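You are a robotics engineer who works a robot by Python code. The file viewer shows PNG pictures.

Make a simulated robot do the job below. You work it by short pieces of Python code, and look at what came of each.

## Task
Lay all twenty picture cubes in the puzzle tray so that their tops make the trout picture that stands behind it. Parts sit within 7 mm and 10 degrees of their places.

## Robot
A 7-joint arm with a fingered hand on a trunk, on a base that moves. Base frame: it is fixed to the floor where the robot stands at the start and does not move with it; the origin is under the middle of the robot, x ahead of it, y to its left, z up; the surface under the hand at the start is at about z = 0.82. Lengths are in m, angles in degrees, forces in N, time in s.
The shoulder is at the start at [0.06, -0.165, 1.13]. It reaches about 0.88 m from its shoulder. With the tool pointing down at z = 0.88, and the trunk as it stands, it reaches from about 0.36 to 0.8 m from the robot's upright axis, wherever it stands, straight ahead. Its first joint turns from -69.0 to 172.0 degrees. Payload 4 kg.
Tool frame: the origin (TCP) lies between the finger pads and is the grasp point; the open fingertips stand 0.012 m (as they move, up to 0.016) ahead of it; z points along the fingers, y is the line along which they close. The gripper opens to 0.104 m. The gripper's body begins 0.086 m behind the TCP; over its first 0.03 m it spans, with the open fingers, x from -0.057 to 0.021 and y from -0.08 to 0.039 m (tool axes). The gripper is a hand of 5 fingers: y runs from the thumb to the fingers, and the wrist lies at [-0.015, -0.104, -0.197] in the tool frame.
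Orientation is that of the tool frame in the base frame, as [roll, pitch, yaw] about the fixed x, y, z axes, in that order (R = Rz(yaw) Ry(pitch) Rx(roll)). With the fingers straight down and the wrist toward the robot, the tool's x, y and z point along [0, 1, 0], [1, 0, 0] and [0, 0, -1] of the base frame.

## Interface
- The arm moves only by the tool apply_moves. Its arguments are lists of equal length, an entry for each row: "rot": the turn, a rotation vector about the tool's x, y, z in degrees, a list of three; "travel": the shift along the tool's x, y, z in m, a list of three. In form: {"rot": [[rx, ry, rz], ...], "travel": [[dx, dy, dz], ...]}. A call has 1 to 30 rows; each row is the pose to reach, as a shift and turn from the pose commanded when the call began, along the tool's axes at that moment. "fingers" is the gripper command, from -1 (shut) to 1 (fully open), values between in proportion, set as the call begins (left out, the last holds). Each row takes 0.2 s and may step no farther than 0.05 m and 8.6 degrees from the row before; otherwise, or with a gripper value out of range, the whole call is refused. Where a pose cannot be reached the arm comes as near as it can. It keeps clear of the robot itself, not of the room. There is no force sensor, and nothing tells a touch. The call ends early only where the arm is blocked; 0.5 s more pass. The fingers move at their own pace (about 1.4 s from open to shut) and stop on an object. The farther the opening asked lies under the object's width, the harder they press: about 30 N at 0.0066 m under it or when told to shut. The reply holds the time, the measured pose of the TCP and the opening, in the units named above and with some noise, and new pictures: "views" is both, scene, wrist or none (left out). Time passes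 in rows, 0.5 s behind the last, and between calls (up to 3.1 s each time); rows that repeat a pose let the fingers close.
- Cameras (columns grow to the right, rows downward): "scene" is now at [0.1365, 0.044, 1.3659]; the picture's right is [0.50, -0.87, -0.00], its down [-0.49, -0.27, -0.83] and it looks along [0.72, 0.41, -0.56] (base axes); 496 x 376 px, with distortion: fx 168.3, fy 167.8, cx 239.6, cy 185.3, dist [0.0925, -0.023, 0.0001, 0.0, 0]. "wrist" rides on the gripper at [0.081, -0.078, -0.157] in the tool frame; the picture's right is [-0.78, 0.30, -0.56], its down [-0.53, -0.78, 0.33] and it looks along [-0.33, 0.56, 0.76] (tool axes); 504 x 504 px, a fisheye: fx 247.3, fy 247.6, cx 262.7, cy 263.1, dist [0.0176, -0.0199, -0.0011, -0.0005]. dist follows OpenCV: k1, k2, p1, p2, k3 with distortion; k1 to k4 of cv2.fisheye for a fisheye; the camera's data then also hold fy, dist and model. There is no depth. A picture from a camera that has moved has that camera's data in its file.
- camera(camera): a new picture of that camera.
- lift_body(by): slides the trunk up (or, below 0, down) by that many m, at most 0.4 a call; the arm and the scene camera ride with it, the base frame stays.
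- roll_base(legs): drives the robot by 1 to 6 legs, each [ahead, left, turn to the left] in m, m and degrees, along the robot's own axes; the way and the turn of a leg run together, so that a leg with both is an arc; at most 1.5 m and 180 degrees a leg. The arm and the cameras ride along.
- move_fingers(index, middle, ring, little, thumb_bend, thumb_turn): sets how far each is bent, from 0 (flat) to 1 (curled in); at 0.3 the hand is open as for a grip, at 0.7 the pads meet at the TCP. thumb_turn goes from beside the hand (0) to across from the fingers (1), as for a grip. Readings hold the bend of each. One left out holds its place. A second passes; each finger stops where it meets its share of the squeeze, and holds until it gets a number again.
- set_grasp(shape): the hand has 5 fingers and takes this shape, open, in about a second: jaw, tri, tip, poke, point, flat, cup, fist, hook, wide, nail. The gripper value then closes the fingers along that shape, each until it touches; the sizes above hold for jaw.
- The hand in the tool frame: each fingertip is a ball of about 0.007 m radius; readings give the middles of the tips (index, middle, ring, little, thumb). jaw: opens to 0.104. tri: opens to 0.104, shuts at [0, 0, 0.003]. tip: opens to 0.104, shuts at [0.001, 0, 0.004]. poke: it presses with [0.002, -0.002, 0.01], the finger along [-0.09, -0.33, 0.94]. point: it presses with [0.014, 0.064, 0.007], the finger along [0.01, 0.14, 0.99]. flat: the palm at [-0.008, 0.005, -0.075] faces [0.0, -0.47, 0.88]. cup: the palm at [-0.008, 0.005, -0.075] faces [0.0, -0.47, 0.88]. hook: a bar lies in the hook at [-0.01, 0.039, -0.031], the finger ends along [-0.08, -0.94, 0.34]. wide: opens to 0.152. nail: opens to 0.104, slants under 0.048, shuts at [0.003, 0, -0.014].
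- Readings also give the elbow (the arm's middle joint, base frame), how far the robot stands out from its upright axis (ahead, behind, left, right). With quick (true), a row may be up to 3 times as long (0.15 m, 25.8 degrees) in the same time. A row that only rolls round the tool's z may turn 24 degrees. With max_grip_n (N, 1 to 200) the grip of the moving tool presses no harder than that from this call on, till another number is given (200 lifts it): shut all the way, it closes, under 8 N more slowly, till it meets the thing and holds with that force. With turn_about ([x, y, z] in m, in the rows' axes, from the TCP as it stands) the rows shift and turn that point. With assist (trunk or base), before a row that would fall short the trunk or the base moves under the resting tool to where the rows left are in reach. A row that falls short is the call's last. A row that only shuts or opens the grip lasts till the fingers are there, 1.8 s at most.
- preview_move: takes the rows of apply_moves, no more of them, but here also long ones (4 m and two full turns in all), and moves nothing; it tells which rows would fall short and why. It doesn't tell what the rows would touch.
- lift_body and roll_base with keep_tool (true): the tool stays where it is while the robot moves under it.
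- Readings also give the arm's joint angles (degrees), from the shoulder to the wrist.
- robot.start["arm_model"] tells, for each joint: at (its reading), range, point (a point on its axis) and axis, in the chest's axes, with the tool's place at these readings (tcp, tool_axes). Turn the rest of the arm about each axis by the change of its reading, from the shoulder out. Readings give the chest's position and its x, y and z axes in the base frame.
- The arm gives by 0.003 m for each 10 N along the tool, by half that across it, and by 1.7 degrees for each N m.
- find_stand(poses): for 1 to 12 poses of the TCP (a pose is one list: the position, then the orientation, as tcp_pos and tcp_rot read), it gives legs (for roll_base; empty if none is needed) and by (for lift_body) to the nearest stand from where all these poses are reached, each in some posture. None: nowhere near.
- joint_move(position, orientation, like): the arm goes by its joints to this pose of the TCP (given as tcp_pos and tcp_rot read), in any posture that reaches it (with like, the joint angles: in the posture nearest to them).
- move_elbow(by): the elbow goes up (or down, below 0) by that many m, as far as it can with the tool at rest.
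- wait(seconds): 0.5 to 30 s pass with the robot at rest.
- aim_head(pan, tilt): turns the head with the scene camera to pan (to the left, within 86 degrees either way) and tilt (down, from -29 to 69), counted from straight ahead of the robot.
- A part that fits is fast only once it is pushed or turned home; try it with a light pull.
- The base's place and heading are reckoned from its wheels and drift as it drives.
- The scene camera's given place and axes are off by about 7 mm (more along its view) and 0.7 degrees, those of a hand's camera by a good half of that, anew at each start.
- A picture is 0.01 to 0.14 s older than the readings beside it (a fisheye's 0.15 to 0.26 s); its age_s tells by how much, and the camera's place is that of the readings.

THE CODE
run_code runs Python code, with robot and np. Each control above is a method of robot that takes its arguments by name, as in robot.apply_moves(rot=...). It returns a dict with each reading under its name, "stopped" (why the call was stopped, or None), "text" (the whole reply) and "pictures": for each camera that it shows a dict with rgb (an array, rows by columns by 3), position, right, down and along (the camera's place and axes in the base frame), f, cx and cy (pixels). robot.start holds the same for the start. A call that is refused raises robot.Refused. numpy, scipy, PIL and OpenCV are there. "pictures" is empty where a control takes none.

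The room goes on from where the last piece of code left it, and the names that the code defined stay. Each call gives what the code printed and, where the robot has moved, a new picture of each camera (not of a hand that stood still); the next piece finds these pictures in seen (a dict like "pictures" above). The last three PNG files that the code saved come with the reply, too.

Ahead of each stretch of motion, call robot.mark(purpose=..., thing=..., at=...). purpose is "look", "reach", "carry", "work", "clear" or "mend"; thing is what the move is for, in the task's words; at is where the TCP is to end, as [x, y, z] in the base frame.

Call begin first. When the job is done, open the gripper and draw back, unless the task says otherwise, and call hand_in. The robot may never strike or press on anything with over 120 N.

Request:
begin()

```text
The code runs in /workdir/runs/start0.
t: 0.0
tcp_pos: [0.5377, -0.1579, 1.0936]
tcp_rot: [-179.9, -0.1, 90.0]
gripper_width: 0.1036
shape: jaw
bend: [0.3, 0.3, 0.3, 0.3, 0.3, 0.97]
fingertips: [[0.0058, 0.0576, 0.0032], [-0.0108, 0.0587, 0.0044], [-0.0278, 0.0586, -0.0001], [-0.0431, 0.0568, -0.0195], [0.0001, -0.0596, 0.0019]]
joint angles: [71.1, 37.0, -32.7, 111.5, 53.1, -115.5, 43.5]
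elbow: [0.3272, -0.3588, 1.0552]
trunk travel left (down, up): [-0.625, 0.285]
robot x, y, heading: [-0.0023, 0.0027, -0.0]
stands out: [0.615, 0.24, 0.24, 0.443]
chest position: [0.0022, -0.0022, 1.1299]
chest axes: [[1.0, 0.0, -0.0027], [0.0, 1.0, 0.0025], [0.0027, -0.0025, 1.0]]
head pan, tilt: [29.8, 33.8]
at 0 s; pictures: scene, wrist
```

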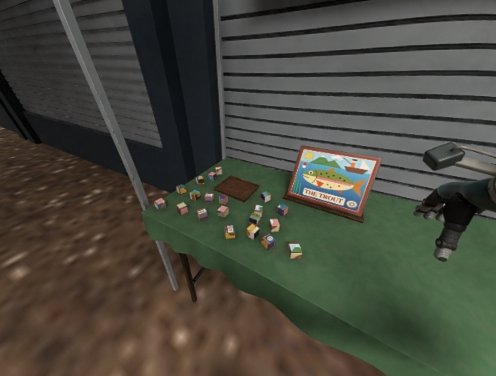

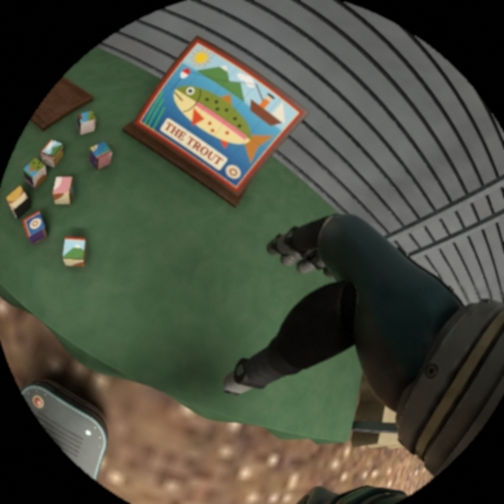

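```python
import numpy as np, cv2, json
from PIL import Image
for k,v in robot.start.items():
    if k!='pictures': print(k, v)
for c,p in robot.start['pictures'].items():
    print(c, {k:v for k,v in p.items() if k!='rgb'})
s=robot.start['pictures']['scene']['rgb']; w=robot.start['pictures']['wrist']['rgb']
Image.fromarray(s[130:280,130:400]).resize((1350,750),Image.BICUBIC).save('s.png')
Image.fromarray(w[20:290,0:320]).resize((1280,1080),Image.BICUBIC).save('w.png')
print([x for x in dir(robot) if not x.startswith('_')])
```

```text
stopped None
text t: 0.0
tcp_pos: [0.5377, -0.1579, 1.0936]
tcp_rot: [-179.9, -0.1, 90.0]
gripper_width: 0.1036
shape: jaw
bend: [0.3, 0.3, 0.3, 0.3, 0.3, 0.97]
fingertips: [[0.0058, 0.0576, 0.0032], [-0.0108, 0.0587, 0.0044], [-0.0278, 0.0586, -0.0001], [-0.0431, 0.0568, -0.0195], [0.0001, -0.0596, 0.0019]]
joint angles: [71.1, 37.0, -32.7, 111.5, 53.1, -115.5, 43.5]
elbow: [0.3272, -0.3588, 1.0552]
trunk travel left (down, up): [-0.625, 0.285]
robot x, y, heading: [-0.0023, 0.0027, -0.0]
stands out: [0.615, 0.24, 0.24, 0.443]
chest position: [0.0022, -0.0022, 1.1299]
chest axes: [[1.0, 0.0, -0.0027], [0.0, 1.0, 0.0025], [0.0027, -0.0025, 1.0]]
head pan, tilt: [29.8, 33.8]
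t 0.0
tcp_pos [0.5377, -0.1579, 1.0936]
tcp_rot [-179.9, -0.1, 90.0]
gripper_width 0.1036
shape jaw
bend [0.3, 0.3, 0.3, 0.3, 0.3, 0.97]
fingertips [[0.0058, 0.0576, 0.0032], [-0.0108, 0.0587, 0.0044], [-0.0278, 0.0586, -0.0001], [-0.0431, 0.0568, -0.0195], [0.0001, -0.0596, 0.0019]]
joint angles [71.1, 37.0, -32.7, 111.5, 53.1, -115.5, 43.5]
elbow [0.3272, -0.3588, 1.0552]
trunk travel left (down, up) [-0.625, 0.285]
robot x, y, heading [-0.0023, 0.0027, -0.0]
stands out [0.615, 0.24, 0.24, 0.443]
chest position [0.0022, -0.0022, 1.1299]
chest axes [[1.0, 0.0, -0.0027], [0.0, 1.0, 0.0025], [0.0027, -0.0025, 1.0]]
head pan, tilt [29.8, 33.8]
arm_model {'at': [71.13, 37.05, -32.71, 111.51, 53.1, -115.52, 43.5], 'range': [[-66.0, 170.0], [-23.0, 147.0], [-147.0, 147.0], [2.0, 144.0], [-164.0, 164.0], [-115.0, 115.0], [-172.0, 172.0]], 'point': [[0.057, -0.0922, 0.0003], [0.057, -0.1622, 0.0005], [0.1341, -0.2237, -0.0255], [0.3256, -0.3586, -0.0723], [0.3706, -0.3027, 0.0035], [0.4273, -0.1669, 0.1638], [0.4606, -0.1671, 0.12]], 'axis': [[0.0, -1.0, 0.0025], [-0.3209, -0.0024, -0.9471], [0.7559, -0.6031, -0.2546], [-0.3068, -0.6699, 0.6761], [0.2608, 0.624, 0.7366], [0.5479, -0.7239, 0.4193], [0.605, -0.0033, -0.7962]], 'slides': [False, False, False, False, False, False, False], 'tcp': [0.5326, -0.1527, -0.0331], 'tool_axes': [[0.0003, 1.0, -0.0039], [1.0, -0.0003, 0.0039], [0.0039, -0.0039, -1.0]]}
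scene {'position': array([0.1365, 0.044 , 1.3659]), 'right': array([ 0.4964, -0.8681, -0.0035]), 'down': array([-0.4856, -0.2743, -0.83  ]), 'along': array([ 0.7196,  0.4137, -0.5577]), 'f': 168.3, 'cx': 239.6, 'cy': 185.3, 'fy': 167.8, 'dist': array([ 0.0925, -0.023 ,  0.0001,  0.    ,  0.    ]), 'model': 'radial', 'age_s': 0.03}
wrist {'position': array([ 0.4598, -0.0763,  1.2513]), 'right': array([ 0.2977, -0.777 ,  0.5547]), 'down': array([-0.7772, -0.5347, -0.3318]), 'along': array([ 0.5544, -0.3323, -0.763 ]), 'f': 247.3, 'cx': 262.7, 'cy': 263.1, 'fy': 247.6, 'dist': array([ 0.0176, -0.0199, -0.0011, -0.0005]), 'model': 'fisheye', 'age_s': 0.224}
['Refused', 'start']
at 0 s; pictures: s.png, w.png
```

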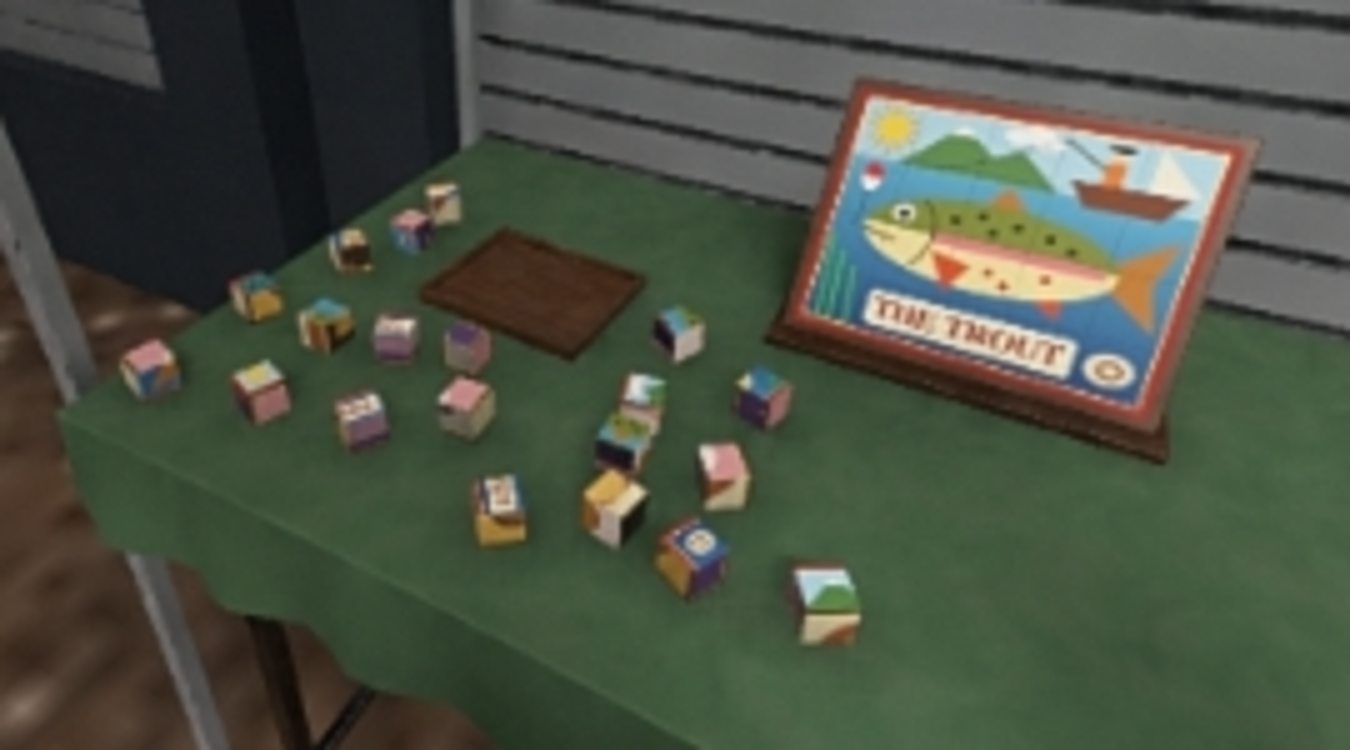

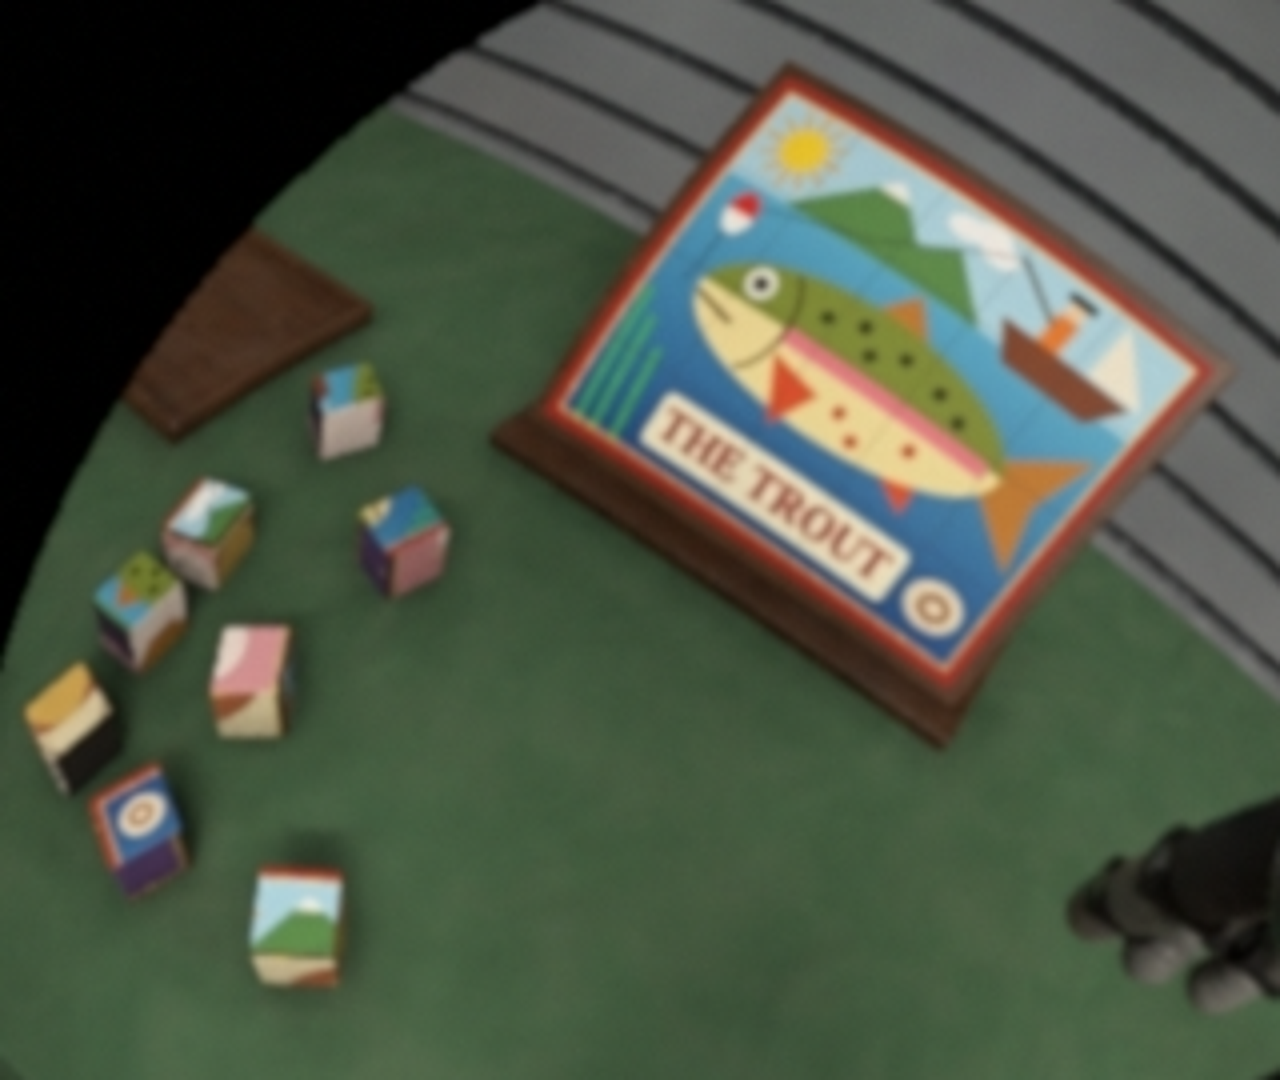

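```python
import numpy as np, cv2, pickle, time
from scipy.spatial.transform import Rotation as Rot
from PIL import Image, ImageDraw
np.set_printoptions(precision=4,suppress=True,linewidth=160)
def camR(p):
    R=np.array([p['right'],p['down'],p['along']],float).T
    u,_,vt=np.linalg.svd(R); return u@vt
def proj(p,X):
    X=np.asarray(X,float); sh=X.shape[:-1]; Xc=(X.reshape(-1,3)-p['position'])@camR(p)
    d=p['dist']
    if p['model']=='fisheye':
        r=np.hypot(Xc[:,0],Xc[:,1])+1e-12; th=np.arctan2(r,Xc[:,2])
        td=th*(1+d[0]*th**2+d[1]*th**4+d[2]*th**6+d[3]*th**8)
        x=Xc[:,0]/r*td; y=Xc[:,1]/r*td
    else:
        a=Xc[:,0]/Xc[:,2]; b=Xc[:,1]/Xc[:,2]; r2=a*a+b*b
        k=1+d[0]*r2+d[1]*r2**2+d[4]*r2**3
        x=a*k+2*d[2]*a*b+d[3]*(r2+2*a*a); y=b*k+d[2]*(r2+2*b*b)+2*d[3]*a*b
    return np.stack([p['f']*x+p['cx'],p['fy']*y+p['cy']],-1).reshape(sh+(2,))
def ray(p,uv):
    uv=np.asarray(uv,float); sh=uv.shape[:-1]; uv=uv.reshape(-1,2)
    x=(uv[:,0]-p['cx'])/p['f']; y=(uv[:,1]-p['cy'])/p['fy']; d=p['dist']
    if p['model']=='fisheye':
        td=np.hypot(x,y)+1e-12; th=td.copy()
        for i in range(20):
            f=th*(1+d[0]*th**2+d[1]*th**4+d[2]*th**6+d[3]*th**8)-td
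            g=1+3*d[0]*th**2+5*d[1]*th**4+7*d[2]*th**6+9*d[3]*th**8
            th=th-f/g
        v=np.stack([x/td*np.sin(th),y/td*np.sin(th),np.cos(th)],-1)
    else:
        a=x.copy(); b=y.copy()
        for i in range(50):
            r2=a*a+b*b; k=1+d[0]*r2+d[1]*r2**2+d[4]*r2**3
            a=(x-2*d[2]*a*b-d[3]*(r2+2*a*a))/k; b=(y-d[2]*(r2+2*b*b)-2*d[3]*a*b)/k
        v=np.stack([a,b,np.ones_like(a)],-1); v/=np.linalg.norm(v,axis=1,keepdims=True)
    return (v@camR(p).T).reshape(sh+(3,))
def onz(p,uv,z):
    v=ray(p,uv); t=(z-p['position'][2])/v[...,2]
    return p['position']+v*t[...,None]
def tri(obs):
    A=np.zeros((3,3));b=np.zeros(3)
    for p,uv in obs:
        v=ray(p,uv); M=np.eye(3)-np.outer(v,v); A+=M; b+=M@p['position']
    X=np.linalg.solve(A,b)
    return X,[np.round(proj(p,X)-np.array(uv),1) for p,uv in obs]
def avgpic(cam,n=8):
    ps=[robot.camera(camera=cam)['pictures'][cam] for i in range(n)]
    p=dict(ps[-1]); p['rgb']=np.mean([q['rgb'].astype(np.float32) for q in ps],0)
    for k in ['position','right','down','along']: p[k]=np.mean([q[k] for q in ps],0)
    return p
S0=robot.start['pictures']['scene']; W0=robot.start['pictures']['wrist']
sc=lambda x,y:((x+.5)/5-.5+130,(y+.5)/5-.5+130)
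wc=lambda x,y:((x+.5)/4-.5,(y+.5)/4-.5+20)
for n,a,b in [('hill',(826,588),(298,912)),('logo',(697,545),(138,816)),('trayFR',(648,276),(374,310)),('trayNR',(574,354),(175,438)),('pink',(724,461),(252,655)),('picTL',(857,78),(790,65)),('picBR',(1165,462),(945,748)),('picBL',(768,340),(492,438))]:
    print(n,tri([(S0,sc(*a)),(W0,wc(*b))]))
for n,a in [('tray',(508,228)),('tray',(648,276)),('tray',(574,354)),('tray',(418,294)),('tabNL',(58,412)),('tabFL',(487,133)),('tabN',(690,745))]:
    print(n,onz(S0,sc(*a),0.82))
for a in [(443,190),(411,218),(350,240),(255,284),(325,312),(396,325),(466,334),(149,354),(260,374),(360,406),(466,394),(679,321),(645,387),(625,429),(763,382),(724,461),(615,490),(499,495),(697,545),(826,588)]:
    print(onz(S0,sc(*a),0.855))
r=robot.camera(camera='scene'); print(r['text'])
```

```text
hill (array([0.5657, 0.067 , 0.8435]), [array([-0.3, -0.4]), array([0.4, 0.9])])
logo (array([0.5531, 0.1587, 0.8457]), [array([-0.3, -0.6]), array([0.3, 1.2])])
trayFR (array([0.9007, 0.3518, 0.8216]), [array([-0. , -0.1]), array([-0.1,  0.3])])
trayNR (array([0.7341, 0.3596, 0.8188]), [array([-0. , -0.1]), array([-0. ,  0.2])])
pink (array([0.6449, 0.1707, 0.8458]), [array([-0.3, -0.7]), array([0.2, 1.5])])
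picTL (array([1.0269, 0.1904, 1.0483]), [array([ 0.1, -0.5]), array([-0.6,  0.7])])
picBR (array([ 0.8885, -0.1515,  0.7946]), [array([-0.2, -0.2]), array([0.1, 0.3])])
picBL (array([0.8665, 0.1983, 0.8127]), [array([-0.1, -0.6]), array([-0.1,  1.2])])
tray [0.9152 0.5532 0.82  ]
tray [0.9016 0.3521 0.82  ]
tray [0.7321 0.3585 0.82  ]
tray [0.7401 0.5633 0.82  ]
tabNL [0.4259 0.7339 0.82  ]
tabFL [1.1473 0.7375 0.82  ]
tabN [0.4276 0.1115 0.82  ]
[0.9059 0.6449 0.855 ]
[0.8274 0.636  0.855 ]
[0.7512 0.6656 0.855 ]
[0.6314 0.6923 0.855 ]
[0.629  0.5928 0.855 ]
[0.6468 0.5159 0.855 ]
[0.669  0.4464 0.855 ]
[0.4976 0.6896 0.855 ]
[0.5263 0.5775 0.855 ]
[0.5371 0.4686 0.855 ]
[0.5958 0.396  0.855 ]
[0.7928 0.2714 0.855 ]
[0.684  0.2595 0.855 ]
[0.6261 0.252  0.855 ]
[0.7438 0.1693 0.855 ]
[0.6329 0.1662 0.855 ]
[0.5608 0.2297 0.855 ]
[0.5113 0.3064 0.855 ]
[0.5438 0.1548 0.855 ]
[0.555  0.0651 0.855 ]
taken
at 0 s; pictures: none, as the robot has not moved
```

```python
for n,uv in [('polefoot',(176,290)),('leg',(195,302))]:
    print(n,onz(S0,uv,0.0))
Image.fromarray(s[180:376,100:400]).resize((1200,784),Image.BICUBIC).save('s.png')
Image.fromarray(w[300:504,0:504]).resize((1512,612),Image.BICUBIC).save('w.png')
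print(onz(W0,[(45,382),(105,430),(25,390),(100,470)],0.25))
print(onz(W0,[(45,382),(105,430),(25,390),(100,470)],0.35))
print(onz(W0,[(350,442),(200,410),(60,335),(3,290)],0.81))
AM=robot.start['arm_model']
AX=np.array(AM['axis']); AX/=np.linalg.norm(AX,axis=1,keepdims=True); PT=np.array(AM['point']); Q0=np.array(AM['at']); RG=np.array(AM['range'])
T0R=np.array(AM['tool_axes']).T; u,_,vt=np.linalg.svd(T0R); T0R=u@vt; T0p=np.array(AM['tcp'])
def rod(a,t):
    K=np.array([[0,-a[2],a[1]],[a[2],0,-a[0]],[-a[1],a[0],0]]); return np.eye(3)+np.sin(t)*K+(1-np.cos(t))*K@K
def fk(q):
    R=np.eye(3); t=np.zeros(3); axs=[];pts=[]
    for i in range(7):
        axs.append(R@AX[i]); pts.append(R@PT[i]+t)
        Ri=rod(AX[i],np.radians(q[i]-Q0[i])); ti=PT[i]-Ri@PT[i]
        t=R@ti+t; R=R@Ri
    return R@T0p+t,R@T0R,np.array(axs),np.array(pts)
p,R,axs,pts=fk(Q0)
print((pts-p)@R, axs@R)
p,R,axs,pts=fk(np.zeros(7)); print(p,R,axs,pts,sep='\n')
```

```text
polefoot [0.4577 0.7754 0.    ]
leg [0.4672 0.599  0.    ]
[[ 0.2086  0.1154  0.25  ]
 [ 0.1624 -0.1628  0.25  ]
 [ 0.1232  0.1811  0.25  ]
 [-0.0252 -0.1944  0.25  ]]
[[ 0.2336  0.0962  0.35  ]
 [ 0.1921 -0.1542  0.35  ]
 [ 0.1568  0.1554  0.35  ]
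 [ 0.0233 -0.1826  0.35  ]]
[[ 0.4424 -0.7125  0.81  ]
 [ 0.4337 -0.2566  0.81  ]
 [ 0.4353  0.0177  0.81  ]
 [ 0.4298  0.157   0.81  ]]
[[ 0.0602 -0.4755 -0.0355]
 [-0.0098 -0.4755 -0.0354]
 [-0.0712 -0.3984 -0.0089]
 [-0.2058 -0.2071  0.0392]
 [-0.1502 -0.1618 -0.0366]
 [-0.015  -0.1045 -0.1973]
 [-0.015  -0.0714 -0.1533]] [[-1.      0.0003  0.0014]
 [ 0.0012 -0.3246  0.9459]
 [-0.6019  0.7551  0.2599]
 [-0.6726 -0.304  -0.6747]
 [ 0.6212  0.2635 -0.738 ]
 [-0.7253  0.5497 -0.4143]
 [-0.      0.6019  0.7986]]
[ 0.0242 -0.1493 -0.8802]
[[ 0.0003  0.8003 -0.5997]
 [ 1.     -0.0017 -0.0018]
 [-0.0025 -0.5997 -0.8003]]
[[ 0.     -1.      0.0025]
 [-1.     -0.     -0.0027]
 [ 0.0027 -0.0025 -1.    ]
 [-0.0001 -1.      0.0025]
 [ 0.0027 -0.0025 -1.    ]
 [-0.0002 -1.      0.0024]
 [ 0.0028 -0.0025 -1.    ]]
[[ 0.057  -0.0922  0.0003]
 [ 0.057  -0.1622  0.0005]
 [ 0.0573 -0.1624 -0.1015]
 [ 0.0779 -0.163  -0.3395]
 [ 0.0582 -0.1633 -0.442 ]
 [ 0.0588 -0.1638 -0.6596]
 [ 0.059  -0.1639 -0.7146]]
at 0 s; pictures: s.png, w.png
```

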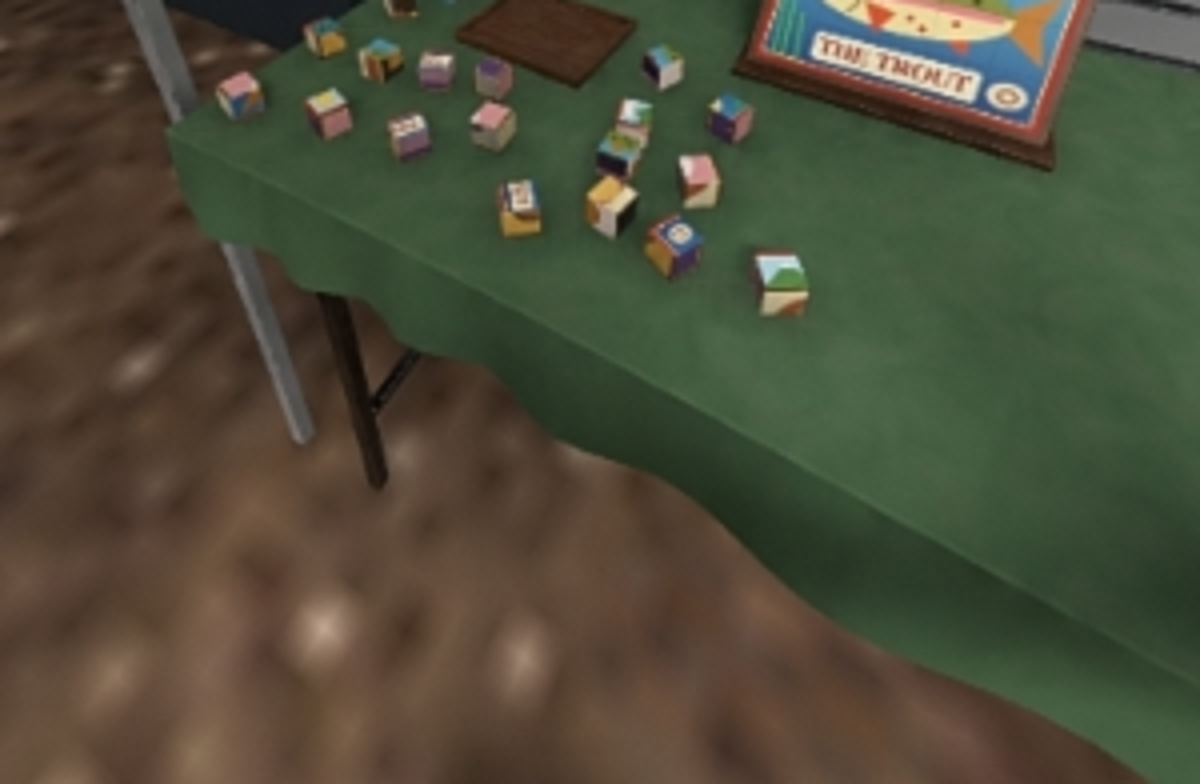

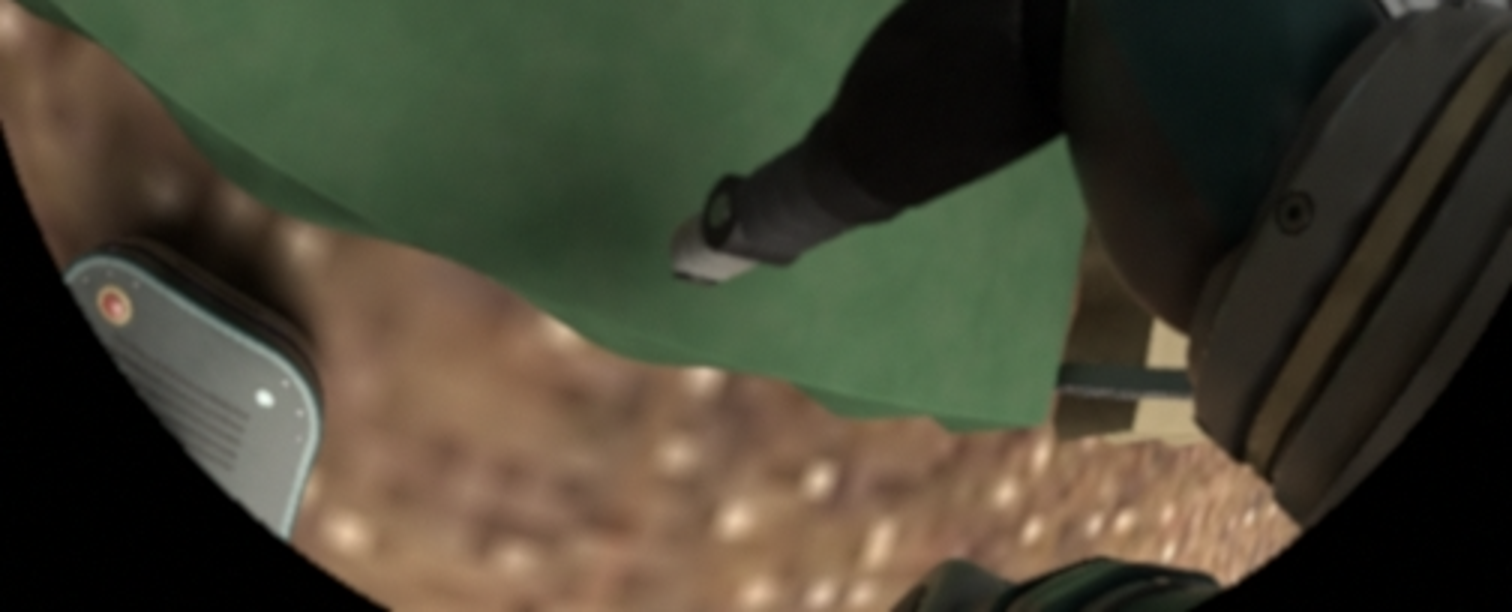

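```python
def Rx(a): c,s=np.cos(a),np.sin(a); return np.array([[1,0,0],[0,c,-s],[0,s,c]])
def Ry(a): c,s=np.cos(a),np.sin(a); return np.array([[c,0,s],[0,1,0],[-s,0,c]])
def Rz(a): c,s=np.cos(a),np.sin(a); return np.array([[c,-s,0],[s,c,0],[0,0,1]])
rad=np.radians; deg=np.degrees
def Rdown(yaw): return Rz(rad(yaw))@Rx(np.pi)
RT0=np.array([[0,1,0],[0.7986,0,-0.6018],[-0.6018,0,-0.7986]]).T
WT=np.array([-0.015,-0.1045,-0.1973])
E1=np.array([0.02,0,-0.34]); E2=np.array([-0.02,0,-0.32])
_q4=np.radians(np.linspace(8,150,400)); _d=np.array([np.linalg.norm(E1+Ry(-a)@E2) for a in _q4])
PSI=np.radians(np.arange(-180,180,5.))
def ik_all(p,R,stand,psi=PSI,br=-1):
    # stand: x,y,heading,shoulder z. returns q (n,7), elbow (n,3), margin
    H=Rz(rad(stand[2])); S=np.array([stand[0],stand[1],0])+H@np.array([0.06,-0.165,0])+[0,0,stand[3]]
    w=H.T@(p+R@WT-S); Rl=H.T@R; d=np.linalg.norm(w)
    if d>_d[0] or d<_d[-1]: return None
    q4=np.interp(d,_d[::-1],_q4[::-1]); w0=E1+Ry(-q4)@E2; a0=w0/d; n0=np.array([0,1.,0]); b0=np.cross(a0,n0)
    if b0@E1<0: sg=-1
    else: sg=1
    a=w/d; dn=np.array([0,0,-1.]); e1=dn-a*(dn@a); e1/=np.linalg.norm(e1); e2=np.cross(e1,a)*-1
    e=np.cos(psi)[:,None]*e1+np.sin(psi)[:,None]*e2   # elbow direction
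    b=e*sg; n=np.cross(b,a)
    Rs=np.stack([np.broadcast_to(a,b.shape),n,b],-1)@np.stack([a0,n0,b0],-1).T
    ang=Rot.from_matrix(Rs).as_euler('YXZ'); q123=-ang
    alt=np.stack([q123[:,0]+np.pi,np.pi-q123[:,1],q123[:,2]+np.pi],-1); alt=(alt+np.pi)%(2*np.pi)-np.pi
    Rw=np.transpose(Rs@Ry(-q4),(0,2,1))@(Rl@RT0.T)
    an=Rot.from_matrix(Rw).as_euler('ZYZ'); q567=-an   # q6<=0
    if br>0: q567=np.stack([q567[:,0]+np.pi,-q567[:,1],q567[:,2]+np.pi],-1); q567=(q567+np.pi)%(2*np.pi)-np.pi
    q=deg(np.concatenate([q123,np.full((len(psi),1),q4),q567],1))
    m=np.minimum(q-RG[:,0],RG[:,1]-q).min(1)
    el=(Rs@E1)@H.T+S
    return q,el,m
import warnings; warnings.filterwarnings('ignore')
q,el,m=ik_all(np.array([0.5377,-0.1579,1.0936]),Rdown(90),(0,0,0,1.13))
i=np.argmin(np.linalg.norm(el-[0.3272,-0.3588,1.0552],axis=1)); print(deg(PSI[i]),q[i],el[i])
def feas(p,R,stand,mm=4):
    o=ik_all(np.array(p),R,stand)
    if o is None: return False
    q,el,m=o
    H=Rz(rad(stand[2])); ell=(el-[stand[0],stand[1],0])@H
    ok=(m>mm)&(el[:,2]>0.97)&((ell[:,1]<-0.17)|(ell[:,0]>0.22))
    return ok.any()
pts={'trayFL':(0.89,0.53),'trayFR':(0.89,0.38),'trayNL':(0.76,0.53),'trayNR':(0.76,0.38),'c1':(0.92,0.65),'c2':(0.5,0.7),'c3':(0.565,0.067),'c4':(0.52,0.31),'c5':(0.54,0.47),'c6':(0.75,0.17),'c7':(0.64,0.7)}
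for stand in [(0.15,0.55,0,1.13),(0.15,0.55,0,1.25),(0.17,0.52,30,1.2),(0.17,0.52,30,1.3),(0.17,0.4,90,1.25)]:
    print(stand); print(' '*8,''.join('%-6d'%y for y in range(-90,270,90)).replace(' ',' '))
    for n,xy in pts.items():
        print('%-8s'%n,''.join('#' if feas([*xy,0.84],Rdown(y),stand) else '.' for y in range(-90,270,15)))
```

```text
-45.0 [  69.5898   35.6465  -30.383   111.1414   51.1509 -116.659    41.6165] [ 0.3305 -0.3549  1.0478]
(0.15, 0.55, 0, 1.13)
         -90   0     90    180   
trayFL   .........########.......
trayFR   .......##########.......
trayNL   ....##################..
trayNR   .######################.
c1       .............#..........
c2       #######..###############
c3       ########################
c4       ####..##......##########
c5       ######..###...##########
c6       ..#################.....
c7       ##....##################
(0.15, 0.55, 0, 1.25)
         -90   0     90    180   
trayFL   ..........######........
trayFR   ........########........
trayNL   .....################...
trayNR   ...##################...
c1       ........................
c2       ######...###############
c3       ########################
c4       #####.##################
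c5       ######..################
c6       ...###############......
c7       .......#################
(0.17, 0.52, 30, 1.2)
         -90   0     90    180   
trayFL   .....###############....
trayFR   ....################....
trayNL   #####.##################
trayNR   ########################
c1       ........##########......
c2       ########...#############
c3       ########################
c4       #####.........##########
c5       ########.........#######
c6       ########################
c7       ######..################
(0.17, 0.52, 30, 1.3)
         -90   0     90    180   
trayFL   .......############.....
trayFR   .....#############......
trayNL   ########################
trayNR   ########################
c1       ..........#######.......
c2       ########..##############
c3       ########################
c4       ########################
c5       ########################
c6       #####################..#
c7       #####..#################
(0.17, 0.4, 90, 1.25)
         -90   0     90    180   
trayFL   ....#################...
trayFR   ...#################....
trayNL   ########################
trayNR   ########################
c1       .......############.....
c2       ##########.#############
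c3       #################.######
c4       #######....###..########
c5       #########......#########
c6       ########################
c7       ########################
at 0 s; pictures: none, as the robot has not moved
```

```python
SA0=avgpic('scene',12); WA0=avgpic('wrist',12)
robot.mark(purpose='look',thing='floor on the way to the puzzle tray',at=[0.5377,-0.1579,1.0936])
r=robot.aim_head(pan=70,tilt=62); print(r['text'])
p=r['pictures']['scene']
im=Image.fromarray(p['rgb']).resize((992,752),Image.BICUBIC); d=ImageDraw.Draw(im)
for st in [(0,0,0),(0.16,0.48,30)]:
    c=np.array([[.24,.24,0],[.24,-.24,0],[-.24,-.24,0],[-.24,.24,0],[.24,.24,0]])@Rz(rad(st[2])).T+[st[0],st[1],0]
    c=np.concatenate([np.linspace(c[i],c[i+1],10) for i in range(4)])
    d.line([tuple(x) for x in proj(p,c)*2+.5],fill='yellow')
im.save('s.png')
```

```text
t: 1.5
tcp_pos: [0.5377, -0.1581, 1.0933]
tcp_rot: [-179.9, -0.1, 90.0]
gripper_width: 0.1036
shape: jaw
bend: [0.3, 0.3, 0.3, 0.3, 0.3, 0.97]
fingertips: [[0.0058, 0.0576, 0.0032], [-0.0108, 0.0587, 0.0044], [-0.0278, 0.0586, -0.0001], [-0.0431, 0.0568, -0.0195], [0.0001, -0.0596, 0.0019]]
joint angles: [71.1, 37.1, -32.7, 111.5, 53.2, -115.5, 43.5]
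elbow: [0.3272, -0.3588, 1.0552]
trunk travel left (down, up): [-0.625, 0.285]
robot x, y, heading: [-0.0023, 0.0027, -0.0]
stands out: [0.615, 0.24, 0.24, 0.443]
chest position: [0.0022, -0.0022, 1.1299]
chest axes: [[1.0, 0.0, -0.0026], [0.0, 1.0, 0.0025], [0.0026, -0.0025, 1.0]]
head pan, tilt: [69.9, 62.0]
at 1 s; pictures: scene, wrist, s.png
```

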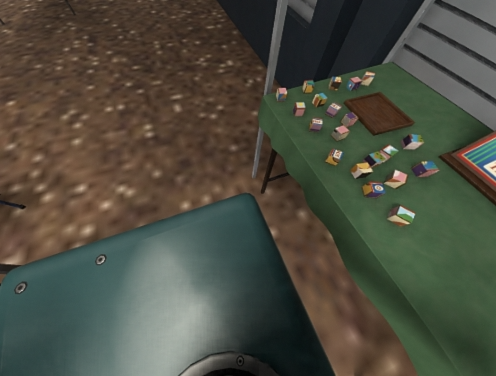

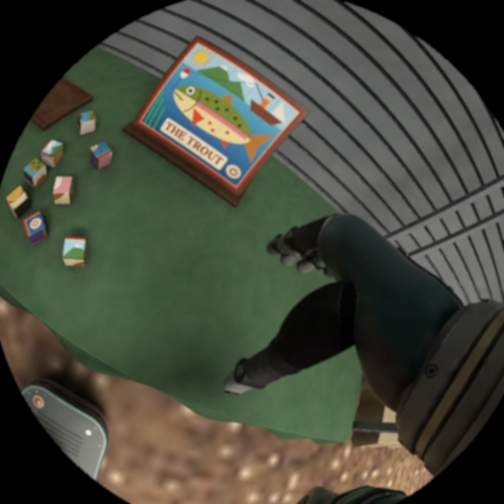

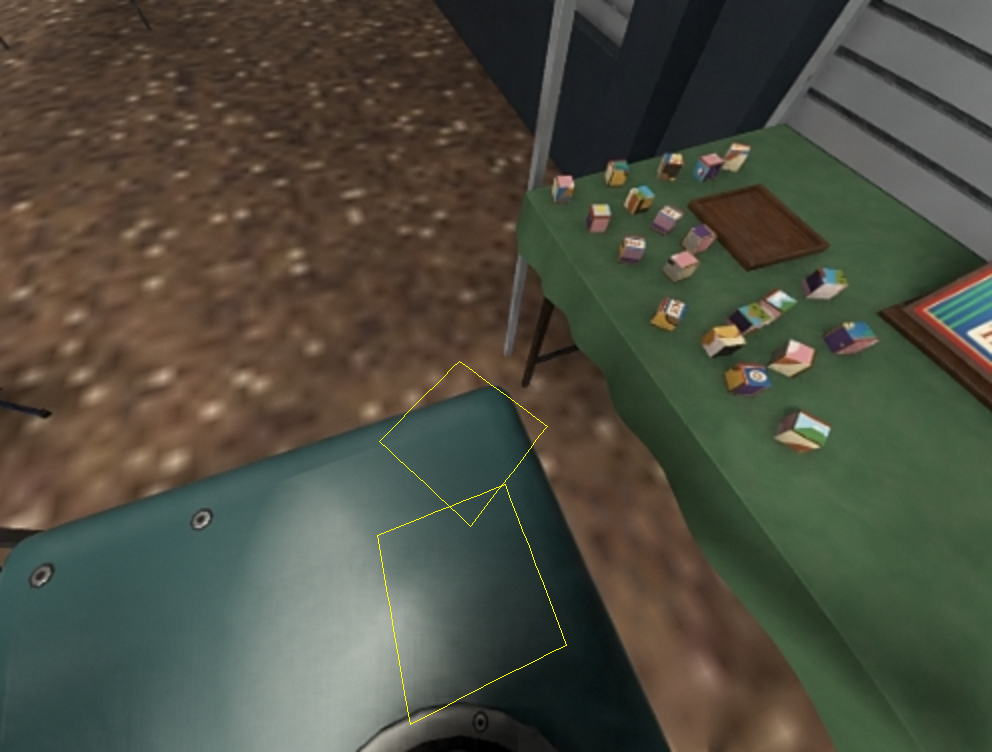

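```python
print(onz(p,(24,207),0.0))
robot.mark(purpose='look',thing='picture cubes, on the way to the puzzle tray',at=[0.60,0.19,1.093])
r=robot.roll_base(legs=[[0.07,0.25,10]]); print(r['text'])
r=robot.aim_head(pan=-5,tilt=52)
SA1=avgpic('scene',10); WA1=avgpic('wrist',10)
def save(p,name,box=None,k=2):
    a=np.clip(p['rgb'],0,255).astype(np.uint8)
    if box: a=a[box[1]:box[3],box[0]:box[2]]
    Image.fromarray(a).resize((a.shape[1]*k,a.shape[0]*k),Image.BICUBIC).save(name)
save(WA1,'w.png',k=3); save(SA1,'s.png',k=3)
```

```text
[-1.3222  1.1257  0.    ]
t: 3.8
tcp_pos: [0.6065, 0.2026, 1.0934]
tcp_rot: [-179.8, 0.0, 100.4]
gripper_width: 0.1036
shape: jaw
bend: [0.3, 0.3, 0.3, 0.3, 0.3, 0.97]
fingertips: [[0.0058, 0.0576, 0.0032], [-0.0108, 0.0587, 0.0044], [-0.0278, 0.0586, -0.0001], [-0.0431, 0.0568, -0.0195], [0.0001, -0.0596, 0.0019]]
joint angles: [71.1, 37.0, -32.7, 111.5, 53.1, -115.5, 43.5]
elbow: [0.4353, -0.0362, 1.054]
trunk travel left (down, up): [-0.625, 0.285]
robot x, y, heading: [0.0513, 0.259, 10.2]
stands out: [0.615, 0.24, 0.24, 0.443]
chest position: [0.0537, 0.2597, 1.1307]
chest axes: [[0.9836, 0.1805, -0.0028], [-0.1805, 0.9836, 0.0022], [0.0031, -0.0016, 1.0]]
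head pan, tilt: [69.9, 62.0]
at 6 s; pictures: scene, wrist, w.png, s.png
```

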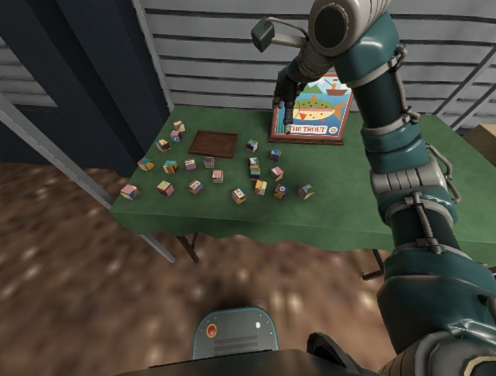

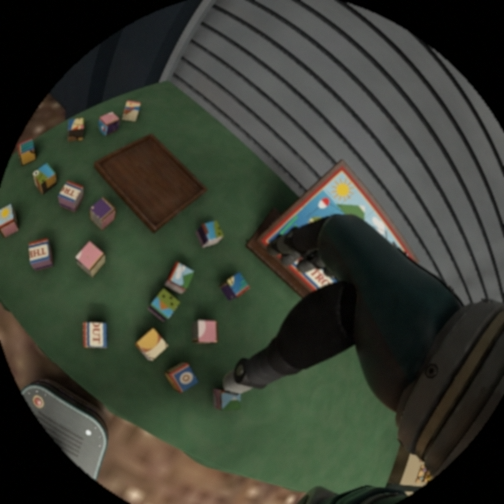

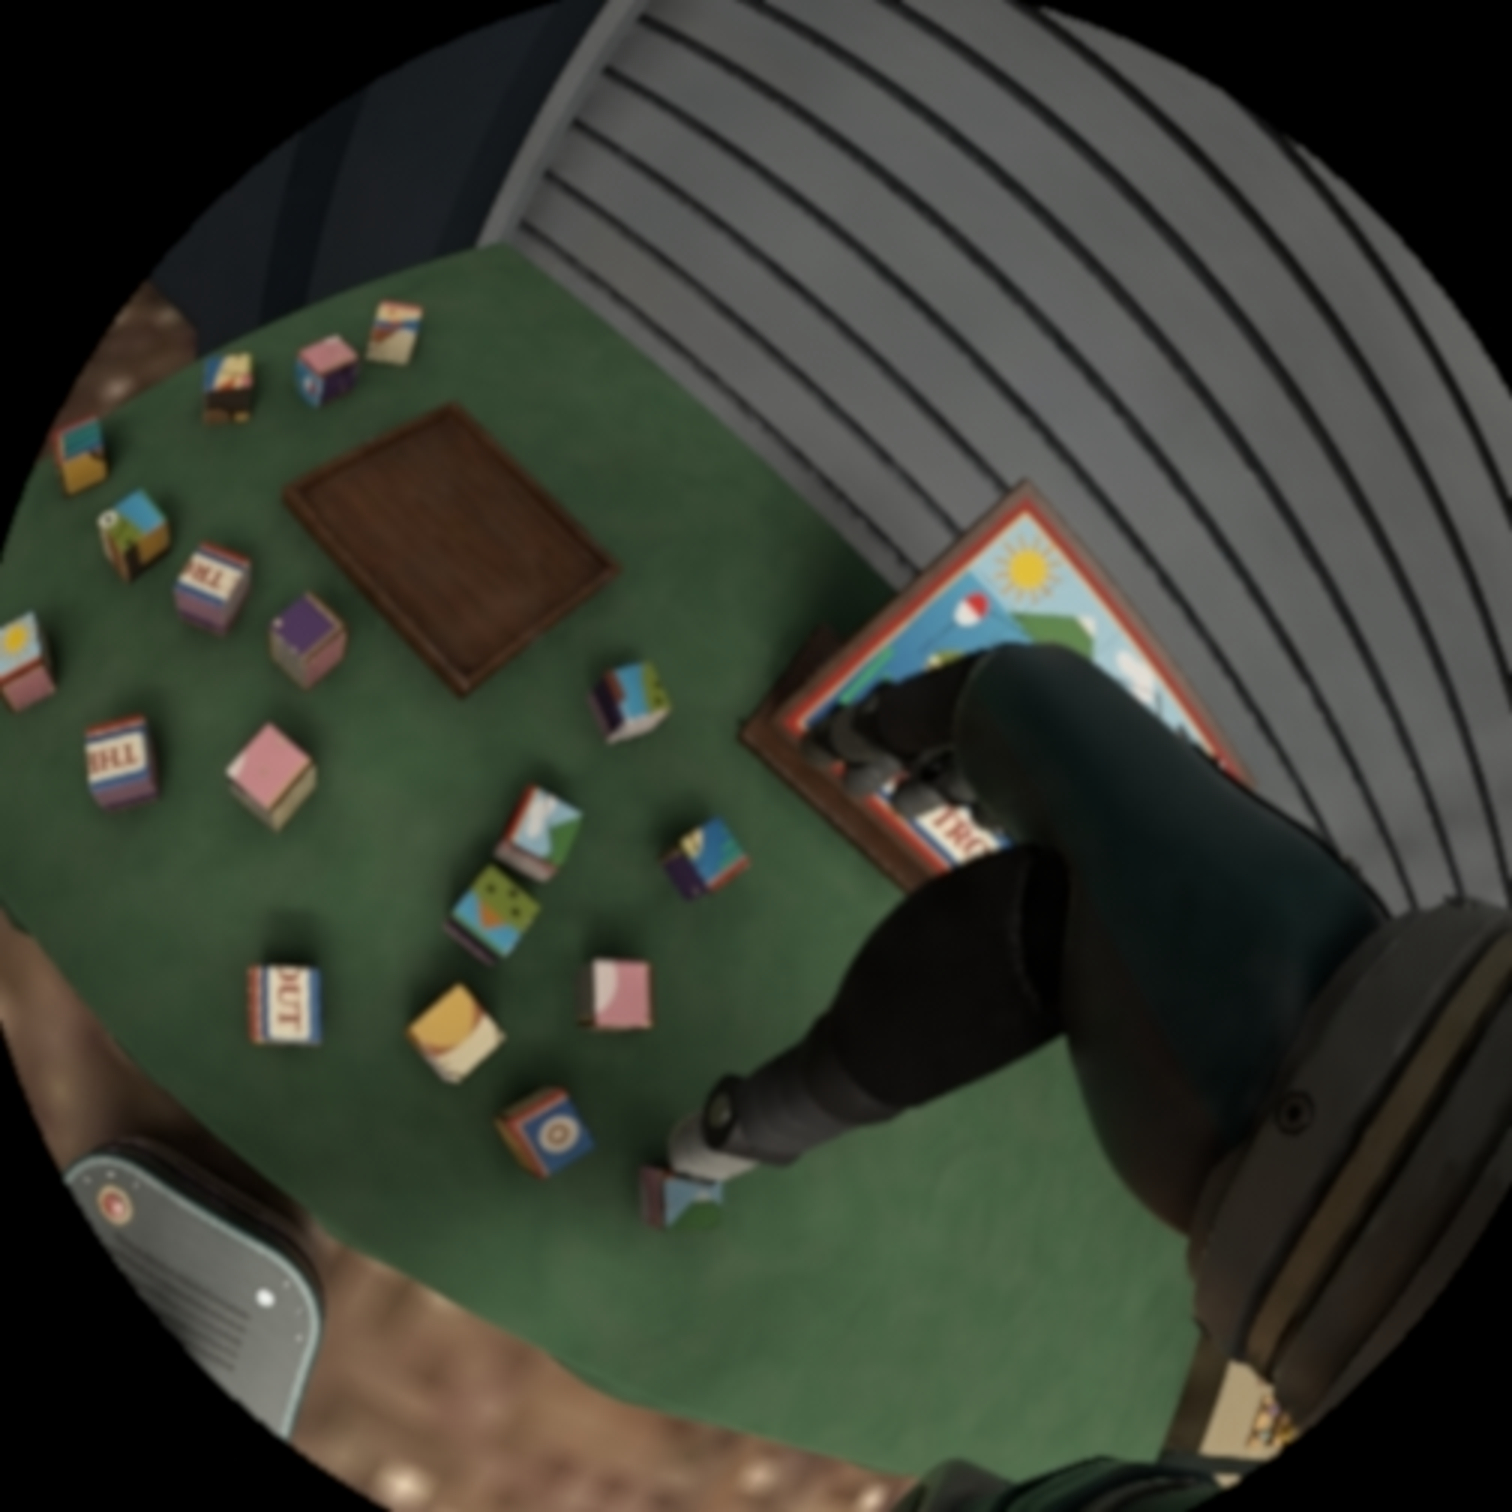

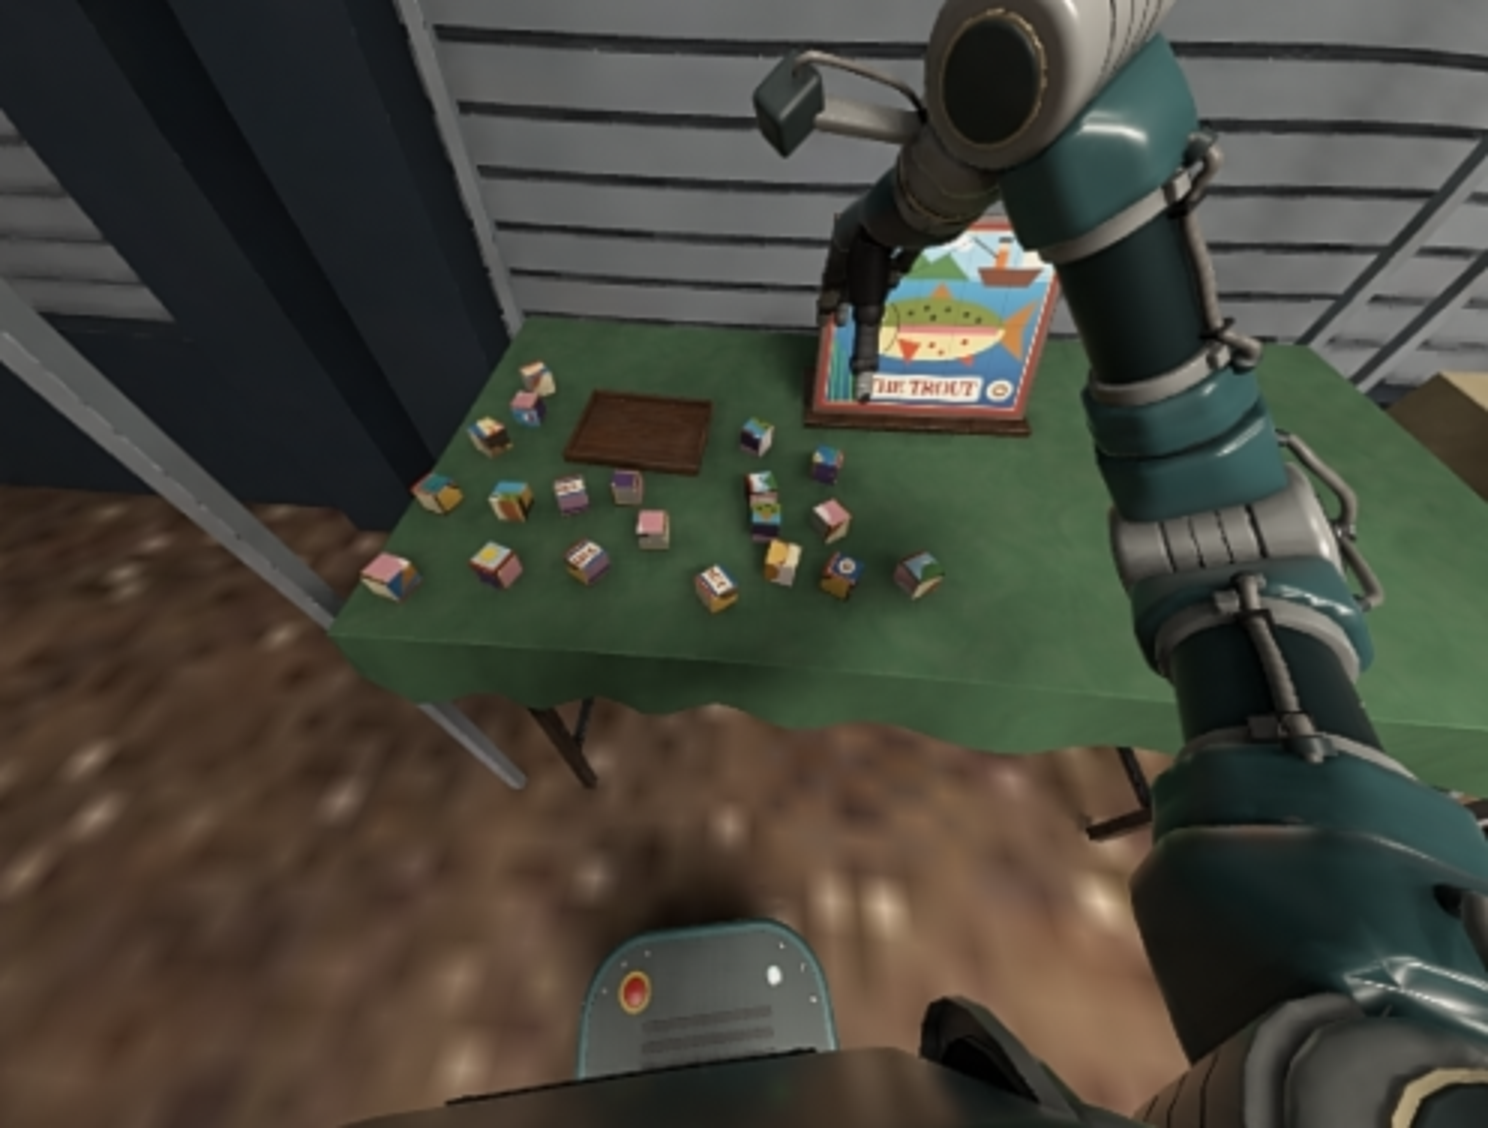

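```python
leg=onz(SA1,(592/3-.33,783/3-.33),0); pole=onz(SA1,(519/3-.33,785/3-.33),0); print(leg,pole)
def twist(cur,goal):
    th=rad(goal[2]-cur[2]); dd=Rz(-rad(cur[2]))[:2,:2]@(np.array(goal[:2])-cur[:2])
    V=np.eye(2) if abs(th)<1e-6 else np.array([[np.sin(th),-(1-np.cos(th))],[1-np.cos(th),np.sin(th)]])/th
    return [*np.linalg.solve(V,dd).round(4).tolist(),float(goal[2]-cur[2])]
goal=(0.175,0.47,30)
print((leg[:2]-goal[:2])@Rz(rad(30))[:2,:2])
lg=twist(np.array([0.0513,0.259,10.3]),goal); print(lg)
robot.mark(purpose='reach',thing='picture cubes and puzzle tray',at=[0.72,0.602,1.093])
r=robot.roll_base(legs=[lg]); print(r['text'])
r=robot.aim_head(pan=-25,tilt=52)
SA2=avgpic('scene',10); WA2=avgpic('wrist',10)
save(WA2,'w.png',k=3); save(SA2,'s.png',k=3)
```

```text
[0.4877 0.6211 0.    ] [0.4703 0.7955 0.    ]
[ 0.3464 -0.0255]
[0.1897, 0.1562, 19.7]
t: 7.9
tcp_pos: [0.7159, 0.6086, 1.0932]
tcp_rot: [-179.8, 0.0, 120.0]
gripper_width: 0.1038
shape: jaw
bend: [0.3, 0.3, 0.3, 0.3, 0.3, 0.97]
fingertips: [[0.0058, 0.0576, 0.0032], [-0.0108, 0.0587, 0.0044], [-0.0278, 0.0586, -0.0001], [-0.0431, 0.0568, -0.0195], [0.0001, -0.0596, 0.0019]]
joint angles: [71.1, 37.0, -32.7, 111.4, 53.1, -115.5, 43.5]
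elbow: [0.6407, 0.3264, 1.055]
trunk travel left (down, up): [-0.625, 0.285]
robot x, y, heading: [0.1725, 0.4779, 30.1]
stands out: [0.615, 0.24, 0.24, 0.443]
chest position: [0.1747, 0.4763, 1.13]
chest axes: [[0.8664, 0.4993, -0.003], [-0.4993, 0.8664, 0.0023], [0.0037, -0.0005, 1.0]]
head pan, tilt: [-5.0, 52.0]
at 9 s; pictures: scene, wrist, w.png, s.png
```

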